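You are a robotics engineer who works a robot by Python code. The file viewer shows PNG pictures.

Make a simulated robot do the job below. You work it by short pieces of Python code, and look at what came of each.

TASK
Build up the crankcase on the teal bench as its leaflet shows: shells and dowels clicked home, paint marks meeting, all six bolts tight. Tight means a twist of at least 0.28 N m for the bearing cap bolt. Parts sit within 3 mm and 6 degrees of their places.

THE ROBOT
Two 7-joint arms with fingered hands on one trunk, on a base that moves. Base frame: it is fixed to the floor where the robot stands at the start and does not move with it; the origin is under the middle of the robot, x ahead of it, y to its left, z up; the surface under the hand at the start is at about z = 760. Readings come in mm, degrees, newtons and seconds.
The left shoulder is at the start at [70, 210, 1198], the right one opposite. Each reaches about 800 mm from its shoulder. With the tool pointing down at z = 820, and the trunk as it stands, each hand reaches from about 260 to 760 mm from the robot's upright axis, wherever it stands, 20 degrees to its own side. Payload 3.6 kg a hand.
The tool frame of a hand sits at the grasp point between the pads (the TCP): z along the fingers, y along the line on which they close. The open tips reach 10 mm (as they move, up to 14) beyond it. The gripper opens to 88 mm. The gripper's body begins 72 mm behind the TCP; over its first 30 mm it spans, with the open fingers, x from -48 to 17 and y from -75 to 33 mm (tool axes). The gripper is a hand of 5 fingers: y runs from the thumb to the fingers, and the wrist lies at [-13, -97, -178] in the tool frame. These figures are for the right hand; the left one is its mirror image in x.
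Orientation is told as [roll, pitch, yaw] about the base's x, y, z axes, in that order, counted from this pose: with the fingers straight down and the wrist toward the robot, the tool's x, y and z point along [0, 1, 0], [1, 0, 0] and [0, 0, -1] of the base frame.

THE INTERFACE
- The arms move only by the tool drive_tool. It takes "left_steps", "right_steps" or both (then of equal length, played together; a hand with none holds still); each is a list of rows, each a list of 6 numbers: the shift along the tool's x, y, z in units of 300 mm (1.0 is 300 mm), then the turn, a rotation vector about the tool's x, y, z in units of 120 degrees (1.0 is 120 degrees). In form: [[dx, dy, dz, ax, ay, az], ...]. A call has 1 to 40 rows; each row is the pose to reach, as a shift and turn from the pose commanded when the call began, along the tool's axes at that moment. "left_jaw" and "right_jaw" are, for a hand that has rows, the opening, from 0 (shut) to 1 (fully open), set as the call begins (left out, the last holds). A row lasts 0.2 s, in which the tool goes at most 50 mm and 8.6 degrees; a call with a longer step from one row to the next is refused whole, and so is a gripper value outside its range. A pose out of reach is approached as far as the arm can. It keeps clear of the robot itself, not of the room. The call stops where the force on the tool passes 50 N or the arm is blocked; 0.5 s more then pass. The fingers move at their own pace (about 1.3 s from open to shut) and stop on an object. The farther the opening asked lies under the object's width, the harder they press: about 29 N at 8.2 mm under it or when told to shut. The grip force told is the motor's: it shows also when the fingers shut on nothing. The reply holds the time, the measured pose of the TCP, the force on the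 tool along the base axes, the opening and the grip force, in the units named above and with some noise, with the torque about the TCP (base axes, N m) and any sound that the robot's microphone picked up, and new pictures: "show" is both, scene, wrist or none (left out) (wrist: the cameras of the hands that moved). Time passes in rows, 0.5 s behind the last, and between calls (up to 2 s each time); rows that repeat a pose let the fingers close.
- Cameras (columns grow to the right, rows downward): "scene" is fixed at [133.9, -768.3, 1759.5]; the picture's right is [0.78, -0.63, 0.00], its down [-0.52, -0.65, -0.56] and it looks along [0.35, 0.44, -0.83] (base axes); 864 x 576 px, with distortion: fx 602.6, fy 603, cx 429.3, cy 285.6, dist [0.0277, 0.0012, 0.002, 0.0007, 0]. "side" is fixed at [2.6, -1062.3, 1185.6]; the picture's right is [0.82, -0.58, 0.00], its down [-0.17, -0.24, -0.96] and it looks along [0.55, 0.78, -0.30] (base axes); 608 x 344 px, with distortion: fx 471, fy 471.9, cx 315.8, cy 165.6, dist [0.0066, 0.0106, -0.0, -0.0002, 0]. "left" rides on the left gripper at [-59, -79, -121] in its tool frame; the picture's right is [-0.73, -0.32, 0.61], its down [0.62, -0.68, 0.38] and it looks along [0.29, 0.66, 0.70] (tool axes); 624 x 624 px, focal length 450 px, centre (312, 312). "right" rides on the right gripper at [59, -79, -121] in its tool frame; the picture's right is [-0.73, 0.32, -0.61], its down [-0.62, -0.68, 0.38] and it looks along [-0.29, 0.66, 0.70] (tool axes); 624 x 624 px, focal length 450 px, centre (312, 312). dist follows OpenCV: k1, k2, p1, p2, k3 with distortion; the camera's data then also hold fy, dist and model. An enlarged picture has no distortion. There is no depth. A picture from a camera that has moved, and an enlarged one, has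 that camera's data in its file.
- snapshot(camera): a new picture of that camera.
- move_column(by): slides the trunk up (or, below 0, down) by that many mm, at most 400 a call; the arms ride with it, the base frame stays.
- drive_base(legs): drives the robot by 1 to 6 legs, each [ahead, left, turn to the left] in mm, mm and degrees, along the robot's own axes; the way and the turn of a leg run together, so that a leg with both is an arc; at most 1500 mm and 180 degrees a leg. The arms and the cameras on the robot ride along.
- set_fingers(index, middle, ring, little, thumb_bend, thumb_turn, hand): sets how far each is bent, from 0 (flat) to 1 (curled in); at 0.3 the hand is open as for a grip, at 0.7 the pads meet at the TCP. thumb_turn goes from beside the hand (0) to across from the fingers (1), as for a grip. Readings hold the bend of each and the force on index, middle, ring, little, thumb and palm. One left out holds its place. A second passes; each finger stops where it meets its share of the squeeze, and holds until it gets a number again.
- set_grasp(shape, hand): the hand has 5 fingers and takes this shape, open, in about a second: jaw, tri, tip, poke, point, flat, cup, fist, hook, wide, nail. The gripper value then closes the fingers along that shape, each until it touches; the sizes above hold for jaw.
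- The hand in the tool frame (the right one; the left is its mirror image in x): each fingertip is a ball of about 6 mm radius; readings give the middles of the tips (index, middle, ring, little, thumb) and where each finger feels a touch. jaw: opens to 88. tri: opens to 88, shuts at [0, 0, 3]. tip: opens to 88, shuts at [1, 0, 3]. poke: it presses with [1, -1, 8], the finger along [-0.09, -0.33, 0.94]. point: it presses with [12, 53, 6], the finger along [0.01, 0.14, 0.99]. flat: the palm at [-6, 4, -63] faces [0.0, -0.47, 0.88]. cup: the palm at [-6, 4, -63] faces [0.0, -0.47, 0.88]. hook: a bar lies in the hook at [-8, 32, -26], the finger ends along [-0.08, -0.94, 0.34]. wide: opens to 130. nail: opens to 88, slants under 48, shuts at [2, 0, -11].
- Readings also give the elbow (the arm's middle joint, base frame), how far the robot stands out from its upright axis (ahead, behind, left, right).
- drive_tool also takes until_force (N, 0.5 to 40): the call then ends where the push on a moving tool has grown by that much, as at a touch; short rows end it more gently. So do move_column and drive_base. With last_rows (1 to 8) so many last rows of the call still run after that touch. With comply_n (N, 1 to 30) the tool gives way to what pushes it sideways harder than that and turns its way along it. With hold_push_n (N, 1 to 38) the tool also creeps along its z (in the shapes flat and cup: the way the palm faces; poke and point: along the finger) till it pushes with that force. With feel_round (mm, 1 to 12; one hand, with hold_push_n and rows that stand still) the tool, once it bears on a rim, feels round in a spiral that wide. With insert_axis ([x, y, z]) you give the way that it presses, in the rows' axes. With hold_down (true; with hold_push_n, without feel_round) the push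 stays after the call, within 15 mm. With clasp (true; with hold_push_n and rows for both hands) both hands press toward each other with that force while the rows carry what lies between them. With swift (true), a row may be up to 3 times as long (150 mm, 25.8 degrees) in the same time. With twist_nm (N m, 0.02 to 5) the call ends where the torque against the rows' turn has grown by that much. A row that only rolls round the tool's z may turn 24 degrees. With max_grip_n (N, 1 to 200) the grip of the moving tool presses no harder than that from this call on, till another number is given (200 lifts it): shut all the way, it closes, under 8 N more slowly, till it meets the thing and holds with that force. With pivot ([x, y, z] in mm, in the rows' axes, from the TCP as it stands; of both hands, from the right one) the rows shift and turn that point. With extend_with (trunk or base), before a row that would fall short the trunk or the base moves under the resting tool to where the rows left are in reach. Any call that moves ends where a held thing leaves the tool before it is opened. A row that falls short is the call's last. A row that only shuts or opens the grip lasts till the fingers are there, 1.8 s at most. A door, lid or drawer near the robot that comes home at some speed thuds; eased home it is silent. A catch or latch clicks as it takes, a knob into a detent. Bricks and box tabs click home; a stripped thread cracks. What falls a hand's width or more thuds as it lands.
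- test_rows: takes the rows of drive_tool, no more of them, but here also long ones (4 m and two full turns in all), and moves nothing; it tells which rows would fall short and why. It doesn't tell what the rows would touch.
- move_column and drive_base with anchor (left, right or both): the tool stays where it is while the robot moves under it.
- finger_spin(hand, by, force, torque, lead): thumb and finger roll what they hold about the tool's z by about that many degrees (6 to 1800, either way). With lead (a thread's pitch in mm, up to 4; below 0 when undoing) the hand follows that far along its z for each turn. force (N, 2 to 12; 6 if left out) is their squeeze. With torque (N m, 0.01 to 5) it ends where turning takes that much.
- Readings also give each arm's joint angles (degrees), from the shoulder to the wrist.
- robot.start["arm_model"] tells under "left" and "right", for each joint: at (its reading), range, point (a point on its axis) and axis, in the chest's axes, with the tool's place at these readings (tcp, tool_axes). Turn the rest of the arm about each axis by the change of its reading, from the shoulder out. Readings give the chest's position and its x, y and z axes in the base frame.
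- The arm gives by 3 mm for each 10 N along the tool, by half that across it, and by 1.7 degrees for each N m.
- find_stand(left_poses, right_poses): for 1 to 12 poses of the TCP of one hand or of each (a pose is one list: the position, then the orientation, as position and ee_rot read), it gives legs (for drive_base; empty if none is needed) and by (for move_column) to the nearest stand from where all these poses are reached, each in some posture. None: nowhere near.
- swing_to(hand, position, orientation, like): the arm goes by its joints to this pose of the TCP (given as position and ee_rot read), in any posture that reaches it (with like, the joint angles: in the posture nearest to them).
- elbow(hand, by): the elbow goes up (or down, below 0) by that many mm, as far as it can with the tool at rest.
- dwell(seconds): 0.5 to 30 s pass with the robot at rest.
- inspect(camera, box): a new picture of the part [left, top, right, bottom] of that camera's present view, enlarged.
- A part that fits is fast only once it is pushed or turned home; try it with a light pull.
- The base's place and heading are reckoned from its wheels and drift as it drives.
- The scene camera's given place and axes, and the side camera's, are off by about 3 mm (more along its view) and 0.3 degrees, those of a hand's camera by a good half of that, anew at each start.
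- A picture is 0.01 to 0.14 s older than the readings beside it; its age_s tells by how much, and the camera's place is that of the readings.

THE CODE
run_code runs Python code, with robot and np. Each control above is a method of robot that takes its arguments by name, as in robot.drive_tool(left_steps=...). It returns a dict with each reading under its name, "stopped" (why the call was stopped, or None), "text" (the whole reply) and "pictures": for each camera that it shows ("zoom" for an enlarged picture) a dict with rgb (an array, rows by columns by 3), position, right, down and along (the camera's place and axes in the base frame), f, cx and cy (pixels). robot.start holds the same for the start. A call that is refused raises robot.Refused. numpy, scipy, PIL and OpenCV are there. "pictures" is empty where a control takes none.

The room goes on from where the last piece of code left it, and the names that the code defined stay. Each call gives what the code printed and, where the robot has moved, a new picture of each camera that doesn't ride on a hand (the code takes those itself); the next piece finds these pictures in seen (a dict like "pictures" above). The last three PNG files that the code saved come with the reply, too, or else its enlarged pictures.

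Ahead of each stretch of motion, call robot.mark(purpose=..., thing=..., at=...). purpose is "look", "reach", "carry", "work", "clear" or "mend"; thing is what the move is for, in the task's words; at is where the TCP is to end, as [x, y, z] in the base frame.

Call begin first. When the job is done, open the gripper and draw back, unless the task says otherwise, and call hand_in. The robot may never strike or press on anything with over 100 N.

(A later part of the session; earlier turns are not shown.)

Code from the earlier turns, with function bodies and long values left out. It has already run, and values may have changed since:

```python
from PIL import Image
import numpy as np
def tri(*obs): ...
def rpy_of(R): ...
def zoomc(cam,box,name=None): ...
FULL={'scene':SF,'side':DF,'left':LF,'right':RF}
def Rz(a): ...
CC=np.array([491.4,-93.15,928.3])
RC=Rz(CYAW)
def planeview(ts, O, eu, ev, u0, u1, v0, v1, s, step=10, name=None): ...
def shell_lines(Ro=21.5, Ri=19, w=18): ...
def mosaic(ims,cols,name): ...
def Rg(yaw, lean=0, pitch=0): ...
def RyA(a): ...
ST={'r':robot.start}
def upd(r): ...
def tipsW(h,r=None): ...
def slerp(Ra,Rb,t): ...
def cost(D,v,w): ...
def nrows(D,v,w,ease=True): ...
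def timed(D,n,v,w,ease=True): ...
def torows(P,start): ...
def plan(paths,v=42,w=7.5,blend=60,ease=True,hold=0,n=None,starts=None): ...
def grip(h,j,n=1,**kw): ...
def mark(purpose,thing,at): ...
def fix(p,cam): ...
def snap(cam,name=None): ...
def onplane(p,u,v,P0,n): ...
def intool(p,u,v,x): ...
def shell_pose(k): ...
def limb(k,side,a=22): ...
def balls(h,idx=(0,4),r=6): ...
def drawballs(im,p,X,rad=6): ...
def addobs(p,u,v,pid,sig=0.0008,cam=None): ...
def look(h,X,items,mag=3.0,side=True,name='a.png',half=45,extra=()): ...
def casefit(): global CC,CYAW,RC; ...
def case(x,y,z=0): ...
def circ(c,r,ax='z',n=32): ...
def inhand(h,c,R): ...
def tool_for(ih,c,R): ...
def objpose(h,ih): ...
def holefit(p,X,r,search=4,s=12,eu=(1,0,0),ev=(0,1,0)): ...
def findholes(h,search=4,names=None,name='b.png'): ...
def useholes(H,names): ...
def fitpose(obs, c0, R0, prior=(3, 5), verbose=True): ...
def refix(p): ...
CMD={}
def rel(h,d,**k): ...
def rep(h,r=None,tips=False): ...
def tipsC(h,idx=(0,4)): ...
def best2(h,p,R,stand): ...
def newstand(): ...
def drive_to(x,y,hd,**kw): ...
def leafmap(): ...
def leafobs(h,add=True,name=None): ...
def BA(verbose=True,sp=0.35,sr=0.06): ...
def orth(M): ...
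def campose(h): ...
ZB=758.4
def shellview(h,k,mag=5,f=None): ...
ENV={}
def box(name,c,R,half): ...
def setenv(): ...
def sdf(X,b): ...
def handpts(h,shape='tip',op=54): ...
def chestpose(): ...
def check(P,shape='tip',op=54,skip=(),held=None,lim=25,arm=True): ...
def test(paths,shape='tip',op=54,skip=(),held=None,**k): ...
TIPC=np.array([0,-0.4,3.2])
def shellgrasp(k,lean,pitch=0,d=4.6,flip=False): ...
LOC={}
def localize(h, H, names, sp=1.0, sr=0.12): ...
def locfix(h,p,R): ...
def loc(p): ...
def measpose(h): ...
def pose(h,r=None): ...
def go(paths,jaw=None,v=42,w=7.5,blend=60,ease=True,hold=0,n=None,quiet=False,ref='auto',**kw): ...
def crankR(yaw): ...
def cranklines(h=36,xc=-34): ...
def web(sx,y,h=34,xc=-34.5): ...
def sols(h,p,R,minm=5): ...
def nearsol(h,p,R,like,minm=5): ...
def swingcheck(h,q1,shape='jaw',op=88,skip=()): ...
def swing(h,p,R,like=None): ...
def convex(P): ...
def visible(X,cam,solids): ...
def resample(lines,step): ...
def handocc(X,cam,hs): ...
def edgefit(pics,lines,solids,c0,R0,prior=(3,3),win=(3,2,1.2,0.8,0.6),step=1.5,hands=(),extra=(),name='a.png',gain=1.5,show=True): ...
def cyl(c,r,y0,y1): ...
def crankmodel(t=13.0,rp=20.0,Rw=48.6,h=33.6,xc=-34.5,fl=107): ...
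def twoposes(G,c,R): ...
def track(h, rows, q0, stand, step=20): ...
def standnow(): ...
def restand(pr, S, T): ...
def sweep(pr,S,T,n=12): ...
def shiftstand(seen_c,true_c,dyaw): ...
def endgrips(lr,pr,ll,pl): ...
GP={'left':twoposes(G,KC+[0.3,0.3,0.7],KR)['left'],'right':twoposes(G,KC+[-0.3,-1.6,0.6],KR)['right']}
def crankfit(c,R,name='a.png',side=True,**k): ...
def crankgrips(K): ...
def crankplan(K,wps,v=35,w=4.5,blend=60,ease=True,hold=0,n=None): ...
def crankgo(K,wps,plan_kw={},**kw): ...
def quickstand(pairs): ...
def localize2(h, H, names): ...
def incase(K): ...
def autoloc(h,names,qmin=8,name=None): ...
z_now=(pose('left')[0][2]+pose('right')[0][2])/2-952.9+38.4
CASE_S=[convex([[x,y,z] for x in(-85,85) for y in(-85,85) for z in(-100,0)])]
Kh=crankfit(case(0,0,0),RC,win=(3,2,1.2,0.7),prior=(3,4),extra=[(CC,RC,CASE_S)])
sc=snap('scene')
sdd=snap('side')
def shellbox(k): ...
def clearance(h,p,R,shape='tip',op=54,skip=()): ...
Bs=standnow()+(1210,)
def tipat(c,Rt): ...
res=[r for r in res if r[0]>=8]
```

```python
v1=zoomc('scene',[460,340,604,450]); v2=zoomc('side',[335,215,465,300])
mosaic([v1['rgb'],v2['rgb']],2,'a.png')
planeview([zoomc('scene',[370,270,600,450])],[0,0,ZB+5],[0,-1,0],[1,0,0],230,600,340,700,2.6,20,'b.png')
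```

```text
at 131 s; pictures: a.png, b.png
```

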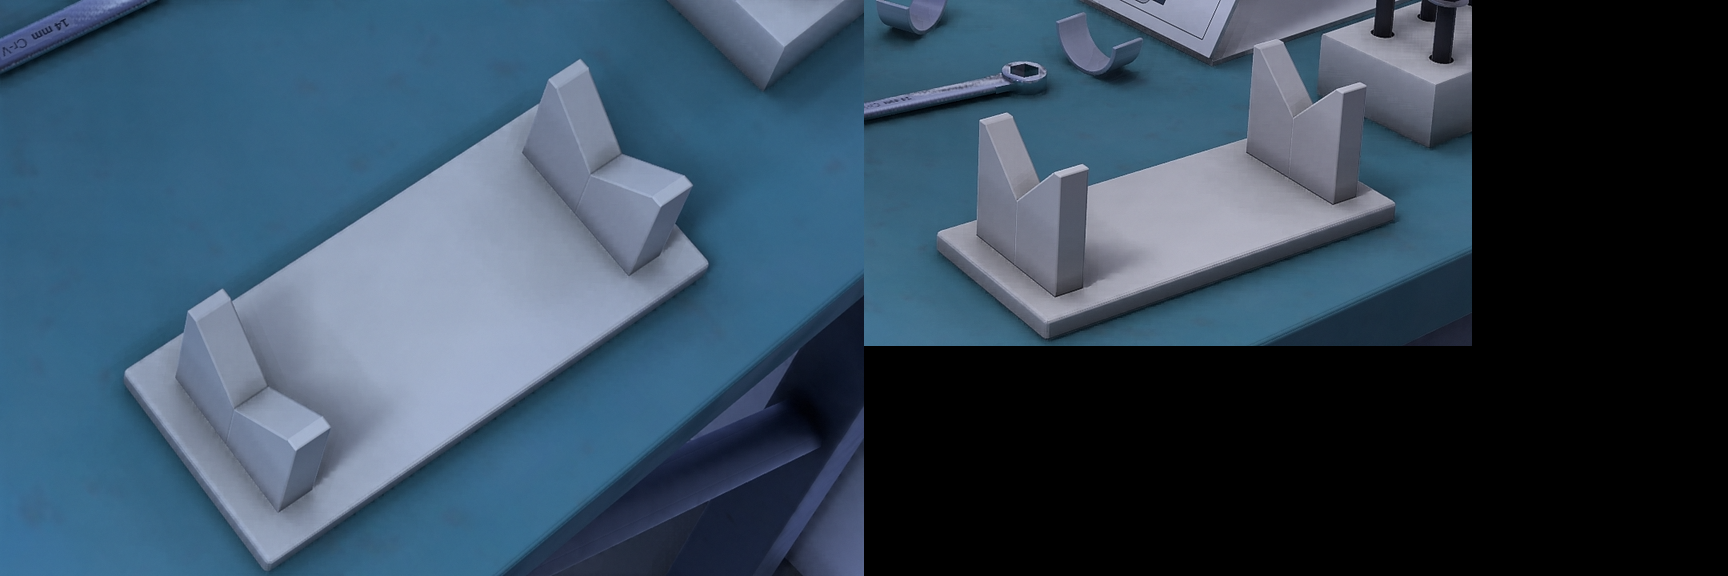

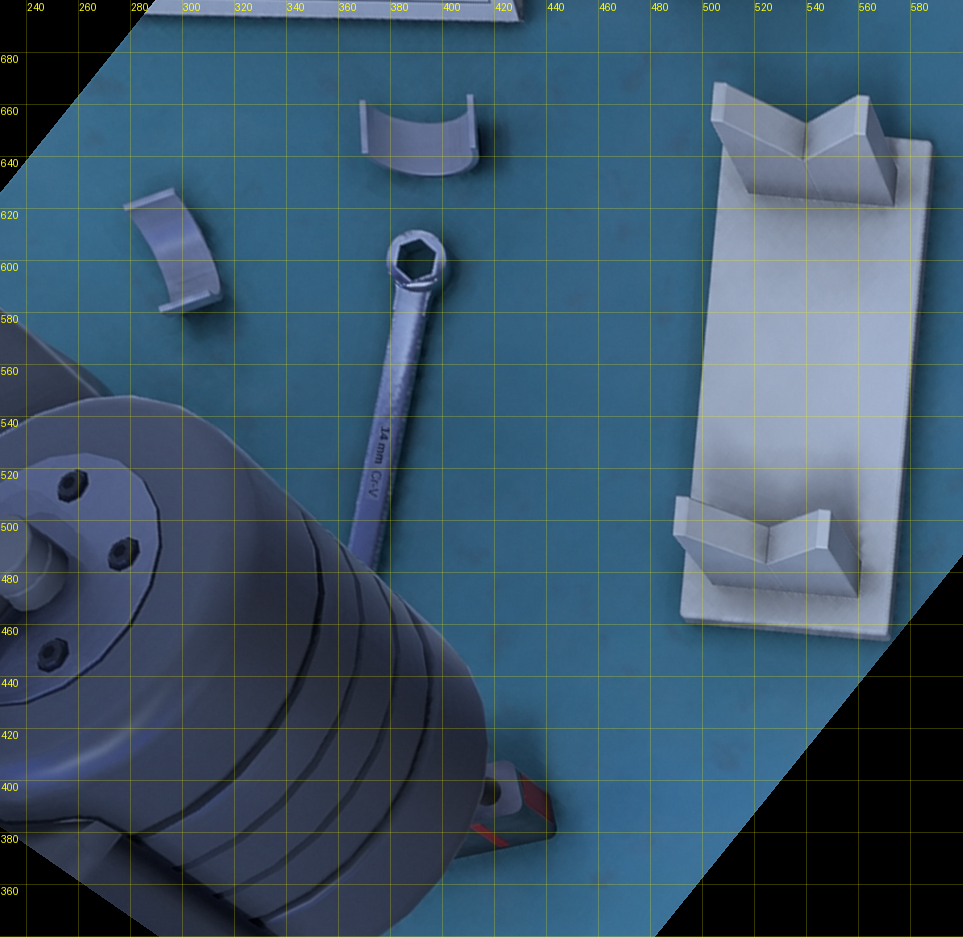

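```python
box('stand',[553,-540,762.5],Rz(-5),[95,40,4.5]); box('v1',[479,-533,790],Rz(-5),[7,28,32]); box('v2',[628,-547,790],Rz(-5),[7,28,32])
box('spanner',[520,-376.5,761.5],Rz(-10),[82,7,3.5]); box('ring',[598,-391,763],Rz(0),[12,12,5]); box('jaws',[437,-362,762],Rz(-10),[15,15,3.5]); box('gear',[506.5,-282,767.4],Rz(22),[30,30,9])
for spot in[(578,-428,0),(565,-432,5),(570,-425,0),(395,-275,30),(390,-275,45),(380,-275,60),(378,-270,75),(378,-270,90)]:
    print(spot,[(l,)+tuple(round(v) if not isinstance(v,str) else v for v in clearance('right',*tipat([spot[0],spot[1],ZB+10],Rg(spot[2],l)),skip=('bench','S1')))+(round(best2('right',*tipat([spot[0],spot[1],ZB+10],Rg(spot[2],l)),Bs)[0]),) for l in(-70,-50,0,40)])
for l in(-50,-45,-40): g=shellgrasp('S2',l); print(l,clearance('right',*g,skip=('S2','bench')))
for l in(-50,-60,-70,-76):
    p,R_=tipat([378,-270,ZB+10],Rg(80,l)); S=handpts('right'); d=sdf(p+S[:,:3]@R_.T,ENV['bench'])-S[:,3]; m=S[:,2]<-20; print(l,d[m].min(),S[m][d[m].argmin()])
```

```text
(578, -428, 0) [(-70, -23, 'gear', 23), (-50, 2, 'gear', 25), (0, 16, 'S2', 51), (40, 4, 'v1', 44)]
(565, -432, 5) [(-70, -14, 'gear', 27), (-50, 5, 'gear', 28), (0, 19, 'ring', 54), (40, 0, 'v1', 40)]
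(570, -425, 0) [(-70, -23, 'gear', 23), (-50, 2, 'gear', 24), (0, 15, 'ring', 50), (40, -2, 'v1', 44)]
(395, -275, 30) [(-70, 14, 'plate', 30), (-50, 25, 'plate', 29), (0, 36, 'gear', 26), (40, 6, 'redcap', 46)]
(390, -275, 45) [(-70, 21, 'plate', 36), (-50, 25, 'plate', 25), (0, 38, 'gear', 29), (40, 14, 'redcap', 44)]
(380, -275, 60) [(-70, 37, 'plate', 33), (-50, 37, 'plate', 24), (0, 38, 'plate', 32), (40, 19, 'redcap', 32)]
(378, -270, 75) [(-70, 37, 'plate', 33), (-50, 37, 'plate', 25), (0, 36, 'plate', 36), (40, 14, 'gear', 23)]
(378, -270, 90) [(-70, 38, 'redcap', 36), (-50, 37, 'redcap', 28), (0, 35, 'redcap', 41), (40, 17, 'gear', 14)]
-50 (-2.328094551808075, 'v1')
-45 (0.8951190223060799, 'v1')
-40 (8.044120670043057, 'v1')
-50 17.84103537378735 [  0.   -34.67 -23.     9.  ]
-60 14.100000000000023 [  0.   -34.67 -23.     9.  ]
-70 9.960927755132502 [  0.   -34.67 -23.     9.  ]
-76 7.338353664711235 [  0.   -34.67 -23.     9.  ]
at 131 s; pictures: none, as the robot has not moved
```

```python
import inspect as _i
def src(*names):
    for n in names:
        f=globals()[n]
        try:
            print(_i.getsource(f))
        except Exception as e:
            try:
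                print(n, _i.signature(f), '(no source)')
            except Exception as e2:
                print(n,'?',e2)
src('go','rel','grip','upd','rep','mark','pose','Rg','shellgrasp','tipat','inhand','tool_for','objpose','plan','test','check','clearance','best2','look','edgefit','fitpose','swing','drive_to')
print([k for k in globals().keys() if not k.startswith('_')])
```

```text
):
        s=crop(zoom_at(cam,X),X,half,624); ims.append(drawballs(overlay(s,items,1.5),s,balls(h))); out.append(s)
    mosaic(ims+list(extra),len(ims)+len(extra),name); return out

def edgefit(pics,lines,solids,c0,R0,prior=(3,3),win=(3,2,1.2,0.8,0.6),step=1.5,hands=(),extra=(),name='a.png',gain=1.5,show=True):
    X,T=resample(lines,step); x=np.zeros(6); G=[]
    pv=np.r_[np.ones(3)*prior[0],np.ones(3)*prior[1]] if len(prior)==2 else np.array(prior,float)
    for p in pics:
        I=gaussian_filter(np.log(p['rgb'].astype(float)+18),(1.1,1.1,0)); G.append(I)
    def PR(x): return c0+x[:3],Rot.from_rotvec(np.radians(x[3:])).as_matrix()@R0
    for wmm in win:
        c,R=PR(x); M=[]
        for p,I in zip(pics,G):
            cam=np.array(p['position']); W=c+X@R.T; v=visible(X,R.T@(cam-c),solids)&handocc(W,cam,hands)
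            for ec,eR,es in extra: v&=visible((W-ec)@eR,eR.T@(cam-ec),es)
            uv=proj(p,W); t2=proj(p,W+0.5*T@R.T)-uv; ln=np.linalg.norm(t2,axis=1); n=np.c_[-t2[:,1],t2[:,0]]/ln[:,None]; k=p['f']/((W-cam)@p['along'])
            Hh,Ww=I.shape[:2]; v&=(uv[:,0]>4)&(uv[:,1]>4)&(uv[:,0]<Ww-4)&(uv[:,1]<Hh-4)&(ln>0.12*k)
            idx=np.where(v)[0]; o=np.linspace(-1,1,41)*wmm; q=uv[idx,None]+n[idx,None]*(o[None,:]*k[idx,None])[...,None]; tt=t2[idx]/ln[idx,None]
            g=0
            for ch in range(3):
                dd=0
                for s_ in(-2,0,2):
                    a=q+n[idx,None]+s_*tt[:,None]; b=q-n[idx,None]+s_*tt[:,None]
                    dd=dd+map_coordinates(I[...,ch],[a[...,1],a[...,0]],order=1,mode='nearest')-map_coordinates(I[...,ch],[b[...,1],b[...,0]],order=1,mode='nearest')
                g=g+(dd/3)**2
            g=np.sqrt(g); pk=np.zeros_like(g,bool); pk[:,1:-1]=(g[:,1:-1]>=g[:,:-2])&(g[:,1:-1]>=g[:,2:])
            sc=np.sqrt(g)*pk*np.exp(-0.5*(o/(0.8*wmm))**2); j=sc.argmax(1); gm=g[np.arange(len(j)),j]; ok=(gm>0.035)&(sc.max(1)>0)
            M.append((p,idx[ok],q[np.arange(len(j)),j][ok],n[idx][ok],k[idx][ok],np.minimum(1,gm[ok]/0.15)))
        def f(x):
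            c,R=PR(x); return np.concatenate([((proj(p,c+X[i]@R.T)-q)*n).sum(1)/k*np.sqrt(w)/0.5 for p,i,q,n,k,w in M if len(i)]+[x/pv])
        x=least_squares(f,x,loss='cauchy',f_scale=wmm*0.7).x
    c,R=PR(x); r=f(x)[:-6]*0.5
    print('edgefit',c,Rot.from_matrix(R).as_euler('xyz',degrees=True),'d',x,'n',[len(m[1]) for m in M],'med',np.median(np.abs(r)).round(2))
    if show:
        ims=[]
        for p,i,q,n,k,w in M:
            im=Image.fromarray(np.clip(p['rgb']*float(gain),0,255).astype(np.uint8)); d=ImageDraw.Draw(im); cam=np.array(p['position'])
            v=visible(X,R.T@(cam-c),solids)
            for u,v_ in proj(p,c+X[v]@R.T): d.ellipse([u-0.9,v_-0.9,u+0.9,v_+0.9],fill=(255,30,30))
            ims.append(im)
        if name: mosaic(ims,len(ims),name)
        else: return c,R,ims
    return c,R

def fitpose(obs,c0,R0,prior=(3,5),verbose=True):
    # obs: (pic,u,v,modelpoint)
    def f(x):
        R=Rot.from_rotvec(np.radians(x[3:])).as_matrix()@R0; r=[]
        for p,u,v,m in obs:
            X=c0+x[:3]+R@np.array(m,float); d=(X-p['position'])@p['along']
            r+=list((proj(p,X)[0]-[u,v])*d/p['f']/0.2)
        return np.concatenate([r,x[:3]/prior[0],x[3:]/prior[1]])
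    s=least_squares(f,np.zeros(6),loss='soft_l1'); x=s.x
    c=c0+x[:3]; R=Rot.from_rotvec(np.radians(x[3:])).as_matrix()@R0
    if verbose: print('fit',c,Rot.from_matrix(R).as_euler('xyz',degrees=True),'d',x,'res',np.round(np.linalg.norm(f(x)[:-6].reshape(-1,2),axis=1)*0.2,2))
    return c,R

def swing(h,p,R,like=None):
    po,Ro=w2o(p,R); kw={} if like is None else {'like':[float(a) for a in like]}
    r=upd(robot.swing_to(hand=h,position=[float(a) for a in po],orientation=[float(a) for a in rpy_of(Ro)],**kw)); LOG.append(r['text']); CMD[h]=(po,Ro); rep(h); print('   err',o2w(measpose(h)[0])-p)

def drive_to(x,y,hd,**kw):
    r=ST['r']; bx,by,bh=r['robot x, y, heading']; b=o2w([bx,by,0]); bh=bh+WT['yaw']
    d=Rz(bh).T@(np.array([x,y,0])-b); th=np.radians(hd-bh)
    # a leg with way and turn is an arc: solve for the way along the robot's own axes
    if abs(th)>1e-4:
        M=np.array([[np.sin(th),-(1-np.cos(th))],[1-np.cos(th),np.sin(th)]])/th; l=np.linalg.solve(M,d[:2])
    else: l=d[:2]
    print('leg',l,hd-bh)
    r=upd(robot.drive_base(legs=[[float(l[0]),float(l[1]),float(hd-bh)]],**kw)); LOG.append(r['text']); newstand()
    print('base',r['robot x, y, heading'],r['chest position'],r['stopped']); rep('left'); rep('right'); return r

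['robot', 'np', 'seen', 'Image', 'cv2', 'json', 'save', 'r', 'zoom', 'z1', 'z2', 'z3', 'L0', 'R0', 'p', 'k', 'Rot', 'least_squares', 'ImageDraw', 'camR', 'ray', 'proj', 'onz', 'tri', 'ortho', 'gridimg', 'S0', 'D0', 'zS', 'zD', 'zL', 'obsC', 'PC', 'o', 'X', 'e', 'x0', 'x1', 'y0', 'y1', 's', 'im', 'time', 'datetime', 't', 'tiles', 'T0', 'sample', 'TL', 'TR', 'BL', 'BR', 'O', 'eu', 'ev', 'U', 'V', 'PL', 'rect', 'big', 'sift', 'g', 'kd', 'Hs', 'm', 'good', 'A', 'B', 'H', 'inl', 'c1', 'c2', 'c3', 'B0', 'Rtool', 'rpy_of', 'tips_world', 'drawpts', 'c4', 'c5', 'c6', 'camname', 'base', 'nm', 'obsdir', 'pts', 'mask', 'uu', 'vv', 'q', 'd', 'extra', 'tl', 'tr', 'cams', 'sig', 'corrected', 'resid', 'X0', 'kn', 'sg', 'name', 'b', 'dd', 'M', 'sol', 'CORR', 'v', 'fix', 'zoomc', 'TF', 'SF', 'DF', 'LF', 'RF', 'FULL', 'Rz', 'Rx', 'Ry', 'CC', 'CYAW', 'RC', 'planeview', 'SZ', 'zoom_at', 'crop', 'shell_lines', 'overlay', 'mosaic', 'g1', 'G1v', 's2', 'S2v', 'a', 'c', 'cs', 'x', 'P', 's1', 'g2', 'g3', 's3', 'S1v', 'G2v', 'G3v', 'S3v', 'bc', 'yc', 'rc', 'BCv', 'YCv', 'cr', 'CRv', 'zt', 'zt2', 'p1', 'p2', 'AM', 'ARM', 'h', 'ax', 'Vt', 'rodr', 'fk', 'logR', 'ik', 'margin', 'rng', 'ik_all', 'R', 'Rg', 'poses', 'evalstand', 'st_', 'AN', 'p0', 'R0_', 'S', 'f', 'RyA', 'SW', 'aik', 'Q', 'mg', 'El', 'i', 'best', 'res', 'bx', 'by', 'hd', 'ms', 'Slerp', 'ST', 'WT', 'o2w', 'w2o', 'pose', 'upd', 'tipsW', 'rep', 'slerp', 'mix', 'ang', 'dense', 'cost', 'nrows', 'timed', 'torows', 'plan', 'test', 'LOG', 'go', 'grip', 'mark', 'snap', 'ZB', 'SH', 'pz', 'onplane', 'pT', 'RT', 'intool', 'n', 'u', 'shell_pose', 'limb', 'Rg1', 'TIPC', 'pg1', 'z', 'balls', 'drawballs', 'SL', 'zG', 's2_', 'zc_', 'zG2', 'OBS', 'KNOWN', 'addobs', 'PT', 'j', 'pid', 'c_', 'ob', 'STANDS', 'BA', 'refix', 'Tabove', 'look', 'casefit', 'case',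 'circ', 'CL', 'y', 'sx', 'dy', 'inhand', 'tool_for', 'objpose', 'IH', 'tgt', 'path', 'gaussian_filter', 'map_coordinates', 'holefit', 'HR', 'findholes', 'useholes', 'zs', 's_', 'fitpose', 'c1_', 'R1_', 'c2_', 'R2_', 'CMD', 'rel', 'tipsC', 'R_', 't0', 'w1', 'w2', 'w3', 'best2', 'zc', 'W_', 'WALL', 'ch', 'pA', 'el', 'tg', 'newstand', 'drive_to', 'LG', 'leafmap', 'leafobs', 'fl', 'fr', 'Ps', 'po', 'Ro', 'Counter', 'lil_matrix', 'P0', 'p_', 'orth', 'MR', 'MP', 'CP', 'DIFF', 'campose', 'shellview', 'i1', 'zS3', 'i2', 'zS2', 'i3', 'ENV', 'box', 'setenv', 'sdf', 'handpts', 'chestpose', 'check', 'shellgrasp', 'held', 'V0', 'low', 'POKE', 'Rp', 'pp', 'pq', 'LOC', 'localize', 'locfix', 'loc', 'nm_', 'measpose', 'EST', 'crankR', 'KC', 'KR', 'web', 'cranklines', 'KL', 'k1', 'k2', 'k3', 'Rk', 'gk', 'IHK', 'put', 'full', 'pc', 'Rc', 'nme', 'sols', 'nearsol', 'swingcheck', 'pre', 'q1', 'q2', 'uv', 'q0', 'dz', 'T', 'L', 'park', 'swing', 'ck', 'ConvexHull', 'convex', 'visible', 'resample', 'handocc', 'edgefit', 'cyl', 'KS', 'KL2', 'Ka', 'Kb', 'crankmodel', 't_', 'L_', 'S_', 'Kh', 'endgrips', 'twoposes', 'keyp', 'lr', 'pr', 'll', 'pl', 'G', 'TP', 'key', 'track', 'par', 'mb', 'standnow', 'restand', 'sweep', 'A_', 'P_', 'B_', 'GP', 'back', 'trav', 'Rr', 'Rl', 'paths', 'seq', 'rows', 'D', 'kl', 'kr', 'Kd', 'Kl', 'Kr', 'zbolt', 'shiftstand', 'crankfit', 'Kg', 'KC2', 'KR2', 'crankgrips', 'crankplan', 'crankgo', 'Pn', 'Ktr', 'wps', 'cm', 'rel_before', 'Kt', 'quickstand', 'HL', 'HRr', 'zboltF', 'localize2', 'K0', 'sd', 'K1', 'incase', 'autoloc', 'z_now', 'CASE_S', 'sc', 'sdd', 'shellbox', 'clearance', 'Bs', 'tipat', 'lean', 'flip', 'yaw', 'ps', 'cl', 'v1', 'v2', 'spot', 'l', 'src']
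at 131 s; pictures: none, as the robot has not moved
```

```python
sS=snap('scene'); sD=snap('side')
z=zoomc('scene',[300,60,700,327],'b.png')
mosaic([Image.fromarray(sS['rgb']),Image.fromarray(sD['rgb'])],2,'a.png')
rep('left');rep('right'); print(standnow()); print(ENV['ring'],ENV['jaws'])
l=snap('left'); r_=snap('right'); mosaic([l['rgb'],r_['rgb']],2,'c.png')
```

```text
t=130.8 left p=[485.64  10.75 911.12] rpy=[-17.61   9.88  -1.1 ] F=[-1.  -0.7  0.3] T=[0.   0.   0.01] w=75.0 g=0.0 ff=[0.0, 0.0, 0.0, 0.1, 0.0, 0.1] q=[99.4, 46.6, -124.7, 119.5, 48.7, -44.6, 101.4] cz=1209.7
t=130.8 right p=[ 482.44 -197.87  910.86] rpy=[20.5  16.15 -1.06] F=[ 0.1 -0.6 -1.2] T=[ 0.03 -0.01  0.01] w=47.6 g=0.0 ff=[0.0, 0.1, 0.0, 0.0, 0.0, 0.0] q=[91.5, 45.4, -113.6, 113.3, 62.3, -46.4, 88.1] cz=1209.7
(np.float64(14.130111555432995), np.float64(-86.33085326922728), np.float64(-2.2183624773463606))
(array([ 598., -391.,  763.]), array([[1., 0., 0.],
       [0., 1., 0.],
       [0., 0., 1.]]), array([12., 12.,  5.])) (array([ 437., -362.,  762.]), array([[ 0.98,  0.17,  0.  ],
       [-0.17,  0.98, -0.  ],
       [-0.  ,  0.  ,  1.  ]]), array([15. , 15. ,  3.5]))
at 131 s; pictures: b.png, a.png, c.png
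```

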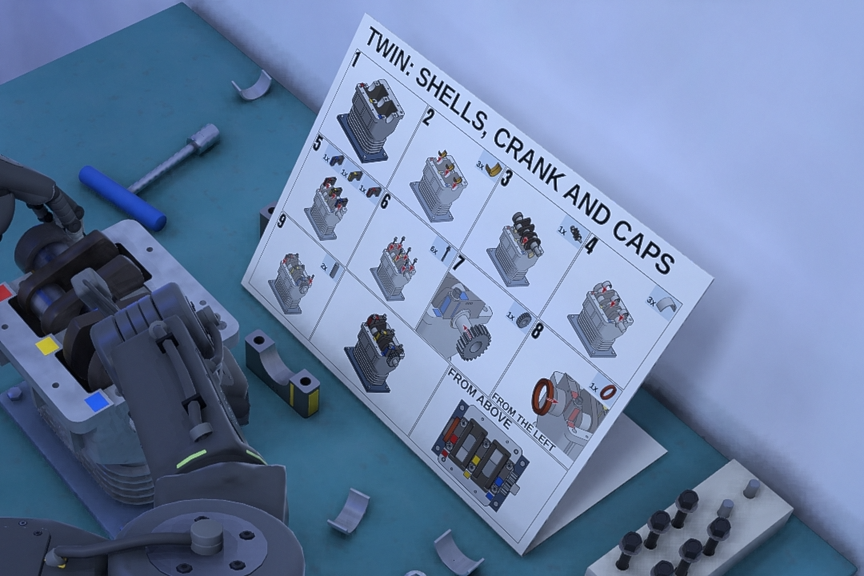

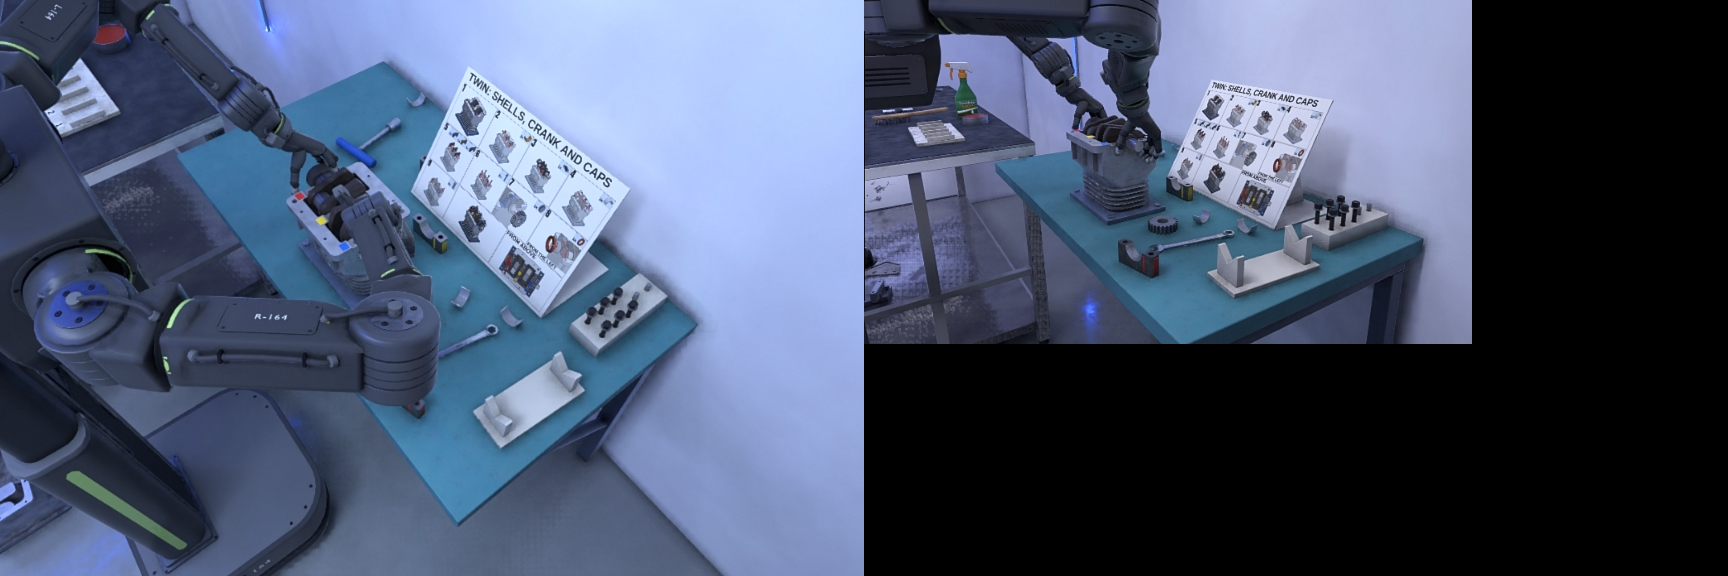

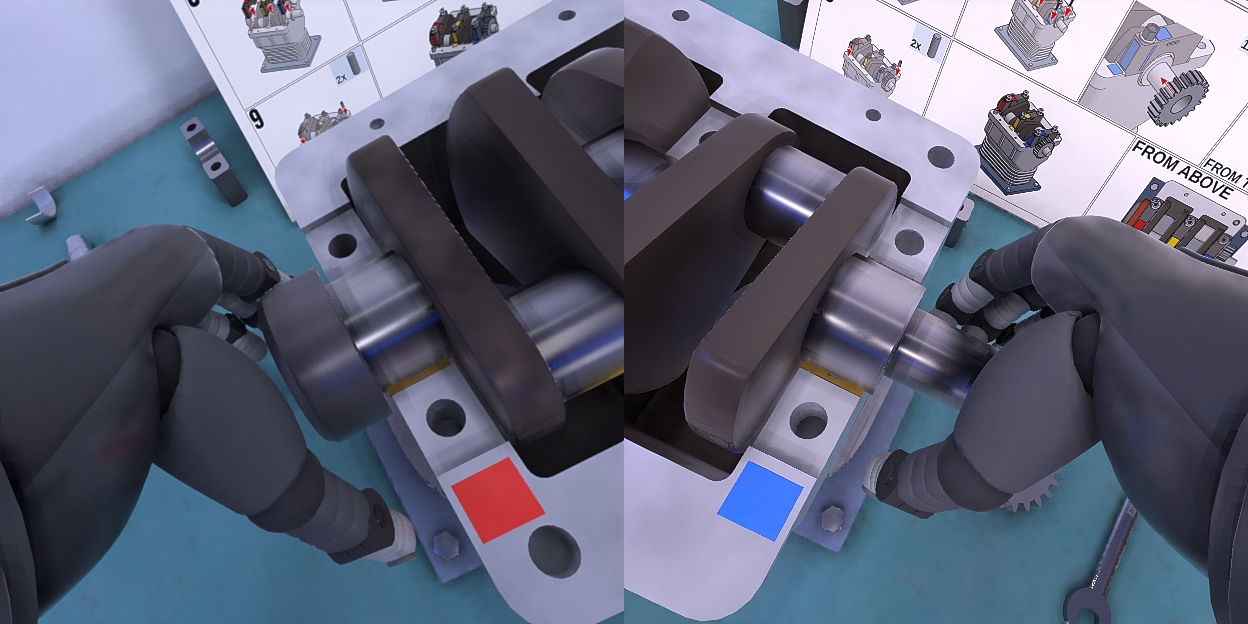

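```python
z=zoomc('scene',[545,165,635,235],'a.png')
z=zoomc('scene',[415,120,505,190],'b.png')
f=snap('right'); z=zoomc('right',[420,0,624,204],'c.png')
```

```text
at 131 s; pictures: a.png, b.png, c.png
```

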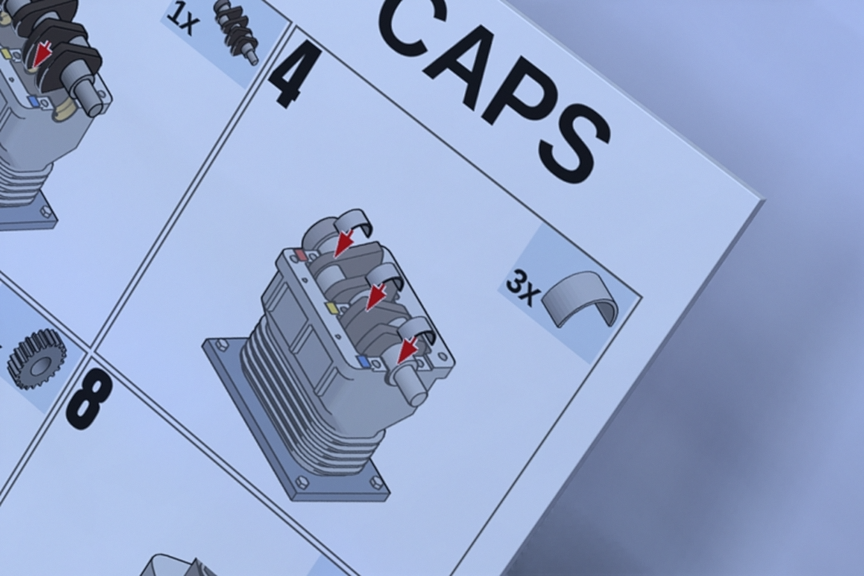

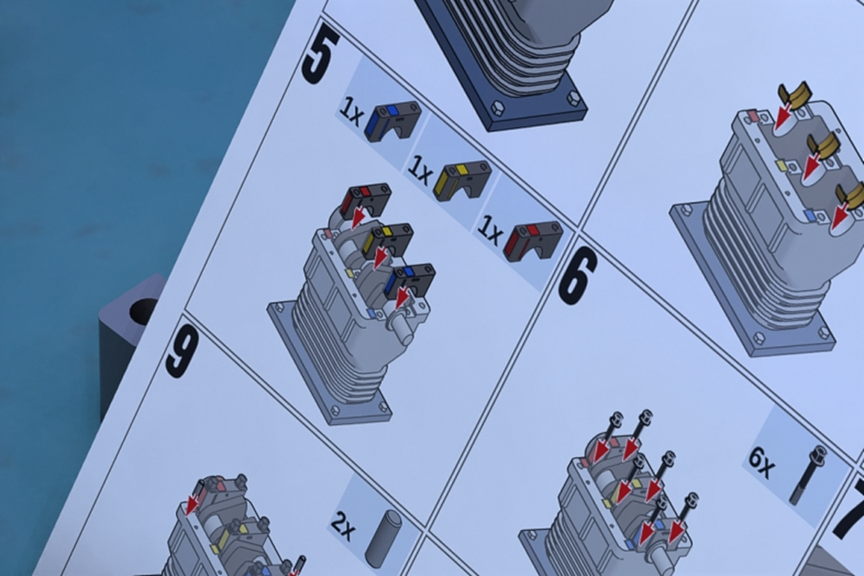

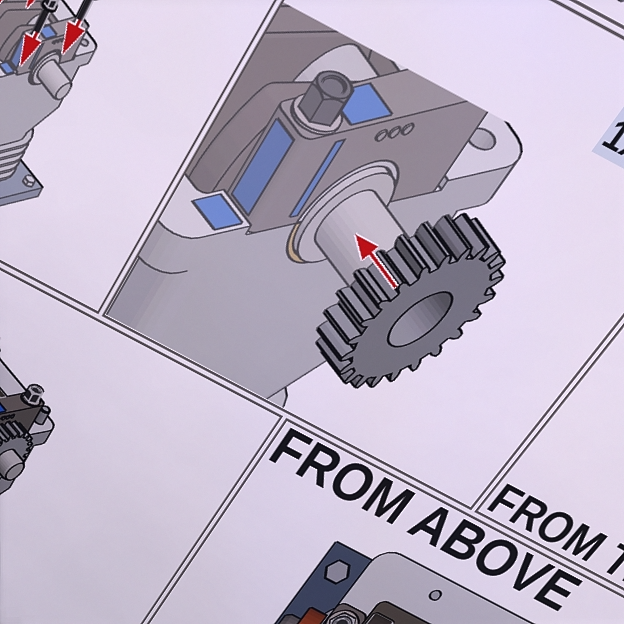

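```python
pl,Rl=pose('left'); pr,Rr=pose('right'); ey=RC[:,1]
g1=shellgrasp('S1',39,0,5.0)
hov=(g1[0]+[0,0,40],g1[1])
parkL=(np.array([450,110,990.]),Rg(-50,0))
paths={'left':[(pl+ey*42,Rl),(pl+ey*70+[0,0,30],Rl),parkL],
       'right':[(pr-ey*55,Rr),(pr-ey*85+[20,0,0],slerp(Rr,g1[1],0.2)),hov]}
P=test(paths,'jaw',{'left':75,'right':53},blend=25)
print(g1[0],rpy_of(g1[1]))
for h in P: print(h,[tuple(np.round((p-CC)@RC).astype(int)) for p,R in P[h]])
FS=np.array([380,-275.])
for yaw in (45,60,75):
    for lean,z in((-51,10),(39,10.5),(-51,8.5),(0,8.5),(-70,11)):
        p,R=tipat([FS[0],FS[1],ZB+z],Rg(yaw,lean)); st=standnow()+(1210,)
        b=best2('right',p,R,st); print(yaw,lean,np.round(b[0]),np.round(b[1]),clearance('right',p,R,skip=('S1','bench')))
```

```text
11 rows: ['every row is in reach']
left hand clearance {'body': (22.5, 0, (-5, 44, 3)), 'kflange': (3.4, 0, (-5, 44, 3))} 
   arm (min,max over elbow, row) {} 
   margins [24, 24, 22, 21, 20, 19, 18, 17, 17, 17, 16]
right hand clearance {'flange': (20.3, 0, (5, 35, -8)), 'body': (16.4, 0, (5, 33, 3)), 'nose': (9.1, 0, (5, 35, -8)), 'S1': (17.6, 10, (-23, 33, 3))} 
   arm (min,max over elbow, row) {} 
   margins [31, 30, 31, 35, 41, 47, 49, 47, 42, 38, 37]
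[ 597.35 -303.66  777.39] [39.   0.  19.5]
left [(np.int64(-9), np.int64(120), np.int64(-17)), (np.int64(-9), np.int64(151), np.int64(-9)), (np.int64(-12), np.int64(173), np.int64(13)), (np.int64(-17), np.int64(180), np.int64(23)), (np.int64(-22), np.int64(184), np.int64(30)), (np.int64(-27), np.int64(188), np.int64(37)), (np.int64(-32), np.int64(192), np.int64(43)), (np.int64(-37), np.int64(196), np.int64(50)), (np.int64(-42), np.int64(199), np.int64(56)), (np.int64(-45), np.int64(201), np.int64(60)), (np.int64(-46), np.int64(203), np.int64(62))]
right [(np.int64(-8), np.int64(-114), np.int64(-17)), (np.int64(-8), np.int64(-134), np.int64(-17)), (np.int64(-5), np.int64(-159), np.int64(-17)), (np.int64(7), np.int64(-180), np.int64(-18)), (np.int64(23), np.int64(-191), np.int64(-28)), (np.int64(41), np.int64(-195), np.int64(-45)), (np.int64(58), np.int64(-198), np.int64(-62)), (np.int64(76), np.int64(-202), np.int64(-79)), (np.int64(93), np.int64(-205), np.int64(-95)), (np.int64(104), np.int64(-207), np.int64(-106)), (np.int64(109), np.int64(-208), np.int64(-111))]
45 -51 25.0 [-32.   4. -13. 119. -25. -29. -40.] (30.434136330644918, 'plate')
45 39 45.0 [  56.   58. -102.   89.  -34.   35.  125.] (10.53745180206137, 'redcap')
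45 -51 25.0 [-32.   4. -13. 119. -25. -29. -40.] (29.82147012898163, 'plate')
45 0 28.0 [ -6.  43. -25. 116.  44. -53. -15.] (40.40076964181219, 'plate')
45 -70 35.0 [-29.  14. -26. 109. -81. -33.  11.] (27.934110083466315, 'plate')
60 -51 24.0 [-34.   4.  -5. 120.  20. -28. -86.] (36.613984403129656, 'plate')
60 39 33.0 [  63.   51. -110.   81.  -32.   48.  118.] (19.483012865406252, 'redcap')
60 -51 24.0 [-34.   4.  -5. 120.  20. -28. -86.] (36.512239616317274, 'plate')
60 0 32.0 [  5.  51. -37. 112.  60. -49. -29.] (37.28908660435169, 'plate')
60 -70 33.0 [-33.  18. -19. 111. -82. -13.  12.] (36.60867260456156, 'plate')
75 -51 25.0 [ -32.    5.    3.  119.   50.  -40. -117.] (35.923286363525264, 'redcap')
75 39 23.0 [  70.   42. -120.   73.  -28.   58.  108.] (15.409092777613303, 'gear')
75 -51 26.0 [ -32.    5.    3.  118.   50.  -40. -118.] (35.923286363525264, 'redcap')
75 0 37.0 [ 27.  58. -63. 107.  79. -42. -45.] (32.57060449014563, 'redcap')
75 -70 33.0 [ -31.   30.  -20.  111. -127.   -4.   64.] (35.93799109947549, 'redcap')
at 131 s; pictures: scene, side
```

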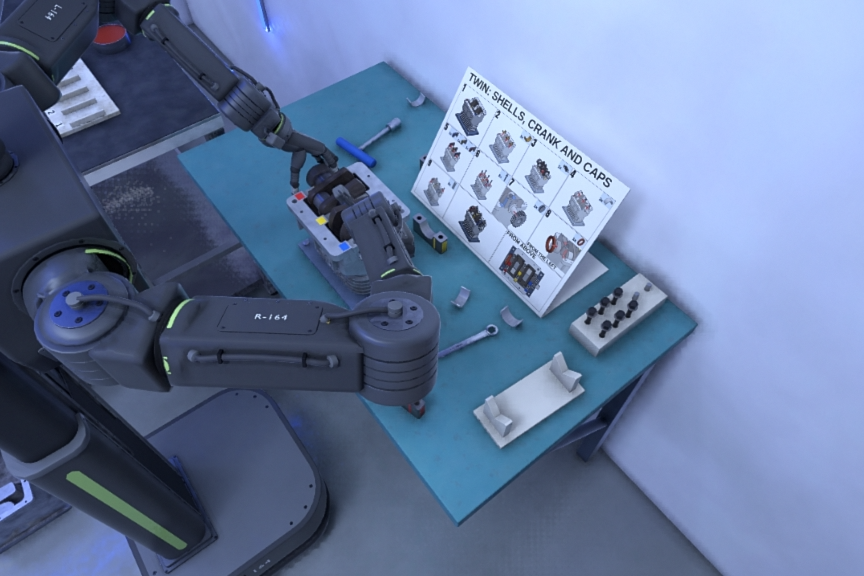

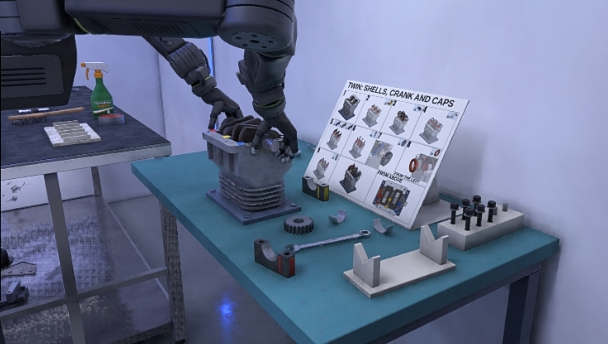

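```python
mark('reach','first upper (silver) shell',hov[0])
go(paths,blend=25,v=36,w=6.5)
upd(robot.set_grasp(shape='tip',hand='right')); rep('right',tips=True)
c,R=shell_pose('S1')
SL=shell_lines(w=20)
zs=look('right',c+[0,0,-10],[(SL,c,R)],3.5)
```

```text
t=134.0 left p=[450.01 109.13 989.74] rpy=[ -0.18  -0.21 -50.09] F=[ 0.1 -0.1  0.8] T=[-0.01  0.01  0.03] w=75.0 g=0.0 ff=[0.1, 0.0, 0.0, 0.0, 0.0, 0.0] q=[107.9, 74.6, -119.2, 127.3, 83.0, -40.4, 5.9] cz=1212.9
   err [ 0.01 -0.87 -0.26] 0.29 meas-cmd [ 0.03 -1.18 -0.35] 0.39 rows 13
t=134.0 right p=[ 597.16 -304.3   817.55] rpy=[39.15  0.2  19.43] F=[-1.2  0.  -0.8] T=[ 0.   -0.01  0.  ] w=47.6 g=0.1 ff=[0.0, 0.1, 0.1, 0.0, 0.0, 0.0] q=[56.5, 38.8, -79.2, 52.4, 134.4, -42.5, -31.2] cz=1212.9
   err [-0.19 -0.64  0.17] 0.26 meas-cmd [-0.25 -0.86  0.23] 0.35 rows 13
t=134.9 right p=[ 597.13 -304.36  817.6 ] rpy=[39.1   0.21 19.44] F=[0.6 0.7 0.7] T=[ 0.   -0.01 -0.03] w=85.0 g=0.2 ff=[0.0, 0.0, 0.0, 0.0, 0.0, 0.1] q=[56.5, 38.9, -79.3, 52.6, 134.3, -42.4, -31.1] cz=1212.9
  tips [[0.6, 47.4, 2.4], [-7.7, -3.2, -38.1], [-20.5, -6.1, -44.9], [-31.2, -6.8, -48.2], [-0.1, -50.5, 0.7]] bend [0.32, 0.92, 0.94, 0.93, 0.33, 0.98]
at 135 s; pictures: scene, side, a.png
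```

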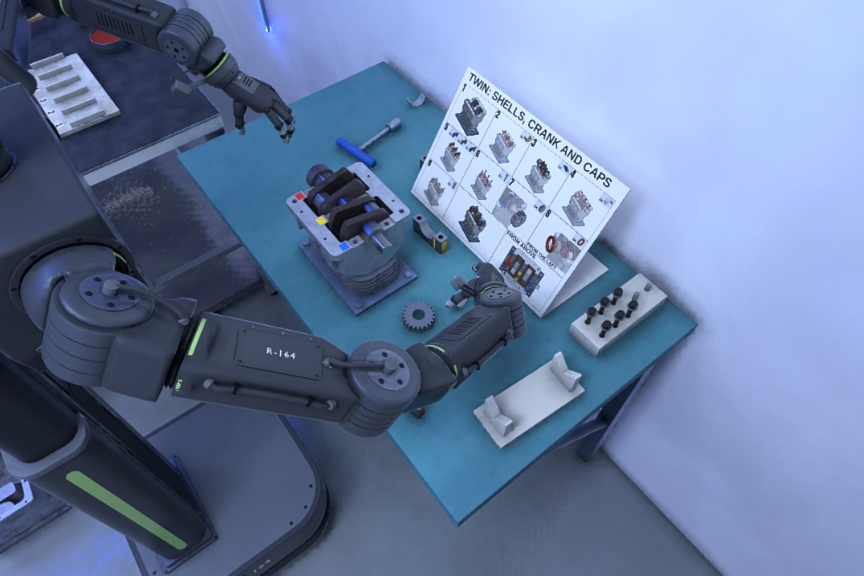

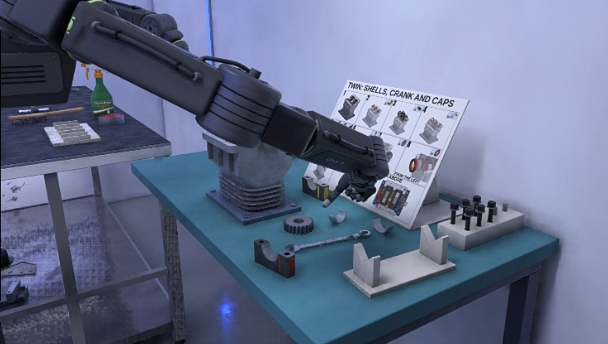

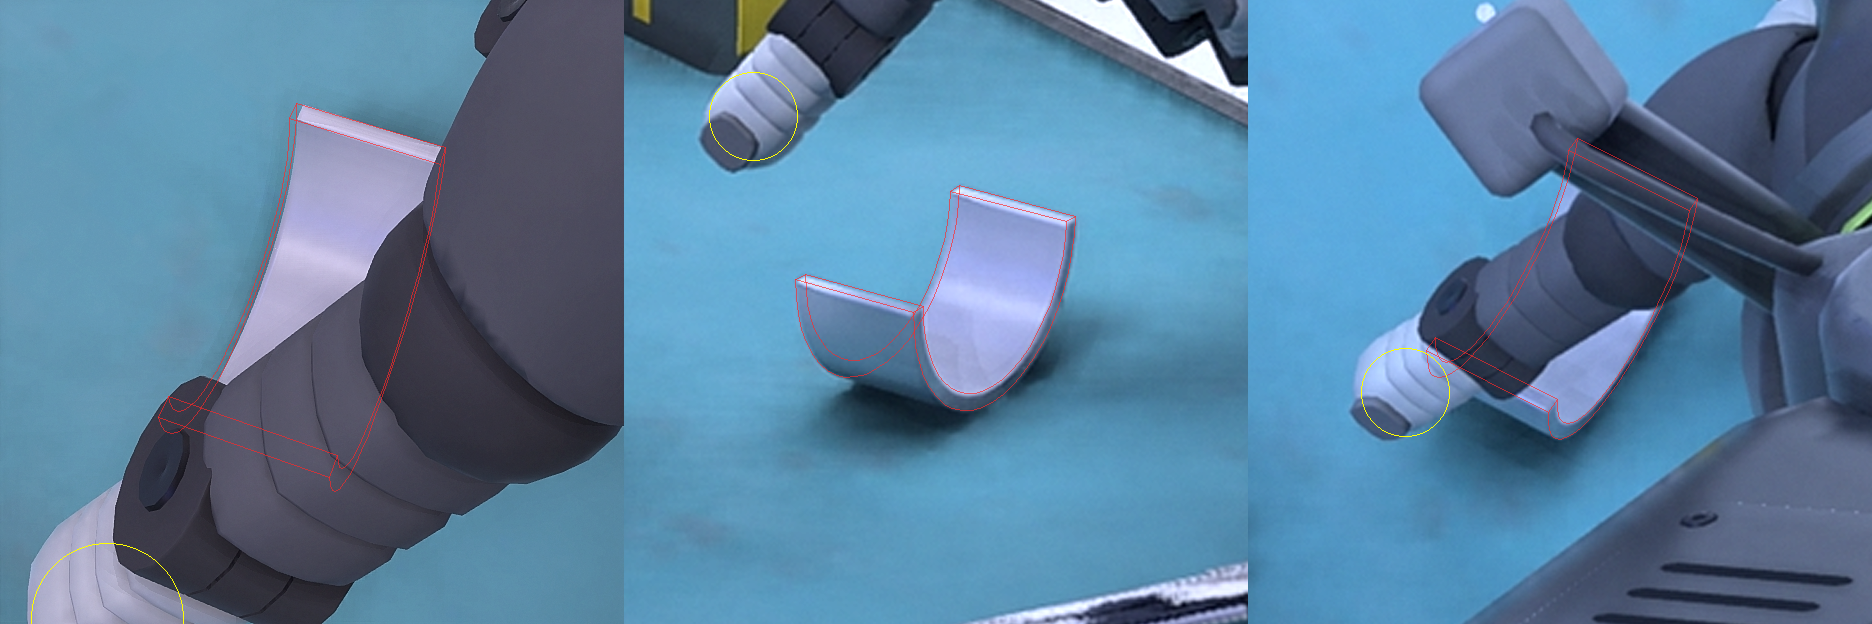

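```python
mark('reach','first upper (silver) shell',g1[0])
go({'right':[g1]},jaw={'right':54/88},v=14)
rep('right',tips=True)
zs=look('right',c+[0,0,-10],[(SL,c,R)],3.5)
print((tipsW('right')[[0,4]]-c)@R)
# path to the turning place
def tp(c,yaw,lean): return tipat(c,Rg(yaw,lean))
for yaw in (40,50,60):
    wps=[g1,(g1[0]+[0,0,35],g1[1]),tp([480,-290,ZB+70],(yaw+19.5)/2,5),tp([FS[0],FS[1],ZB+40],yaw,-45),tp([FS[0],FS[1],ZB+11],yaw,-51)]
    P=test({'right':wps[1:]},skip=('S1',),blend=40)
    v,Q=track('right',P['right'],ST['r']['right_joint angles'],standnow()+(1212,)); print(v,np.round(Q[::3]) if Q is not None else None)
```

```text
t=136.6 right p=[ 598.67 -302.76  775.91] rpy=[39.04  0.19 19.47] F=[ 0.1 -0.8  0.6] T=[0.02 0.   0.03] w=55.3 g=0.0 ff=[0.0, 0.1, 0.0, 0.0, 0.0, 0.1] q=[54.0, 32.3, -78.1, 40.3, 138.4, -45.2, -39.8] cz=1208.9
   err [ 1.32  0.91 -1.48] 0.19 meas-cmd [ 1.44  0.59 -1.79] 0.47 rows 5
t=136.6 right p=[ 598.67 -302.76  775.91] rpy=[39.04  0.19 19.47] F=[ 0.1 -0.8  0.6] T=[0.02 0.   0.03] w=55.3 g=0.0 ff=[0.0, 0.1, 0.0, 0.0, 0.0, 0.1] q=[54.0, 32.3, -78.1, 40.3, 138.4, -45.2, -39.8] cz=1208.9
  tips [[-0.3, 33.4, 3.1], [-7.0, -3.4, -39.7], [-21.2, -6.3, -47.5], [-30.9, -6.6, -52.8], [-0.1, -33.7, 2.8]] bend [0.45, 0.93, 0.95, 0.96, 0.45, 0.99]
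[[ 35.34   0.1   -6.69]
 [-31.76   0.1   -6.12]]
15 rows: ['every row is in reach']
right hand clearance {'bench': (3.6, 14, (0, -33, 3)), 'gear': (20.3, 0, (0, -33, 3))} 
   arm (min,max over elbow, row) {} 
   margins [39, 41, 49, 54, 46, 38, 31, 26, 22, 19, 17, 17, 18, 22, 25]
17.32057275510814 [[ 51.  34. -69.  45. 128. -47. -35.]
 [ 36.  48. -52.  88.  78. -44.  -1.]
 [ 33.  57. -61. 112.  40. -47.  24.]
 [ -4.  36. -29. 125.   6. -63.   1.]
 [-29.   6. -15. 125. -22. -44. -33.]]
16 rows: ['every row is in reach']
right hand clearance {'bench': (3.6, 15, (0, -33, 3)), 'gear': (20.1, 0, (0, -33, 3))} 
   arm (min,max over elbow, row) {} 
   margins [39, 40, 47, 52, 50, 42, 36, 30, 25, 21, 18, 17, 16, 18, 20, 23]
16.878999927862417 [[ 51.  34. -69.  44. 128. -47. -35.]
 [ 37.  47. -53.  83.  85. -44.  -8.]
 [ 30.  55. -54. 108.  52. -46.   9.]
 [  1.  43. -31. 122.  21. -57.  -3.]
 [-21.  25. -20. 127.  -6. -49. -26.]
 [-31.  13. -16. 120. -23. -30. -35.]]
16 rows: ['every row is in reach']
right hand clearance {'bench': (3.6, 15, (0, -33, 3)), 'gear': (20.2, 0, (0, -33, 3))} 
   arm (min,max over elbow, row) {} 
   margins [39, 39, 44, 51, 51, 45, 38, 32, 27, 23, 19, 17, 16, 17, 20, 23]
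17.197156419030257 [[ 51.  34. -69.  44. 128. -47. -35.]
 [ 38.  47. -54.  82.  88. -45. -13.]
 [ 31.  55. -54. 106.  59. -45.  -1.]
 [ -1.  41. -25. 121.  30. -56. -18.]
 [-21.  31. -19. 127.   7. -44. -35.]
 [-30.  21. -16. 120.  -6. -26. -47.]]
at 137 s; pictures: scene, side, a.png
```

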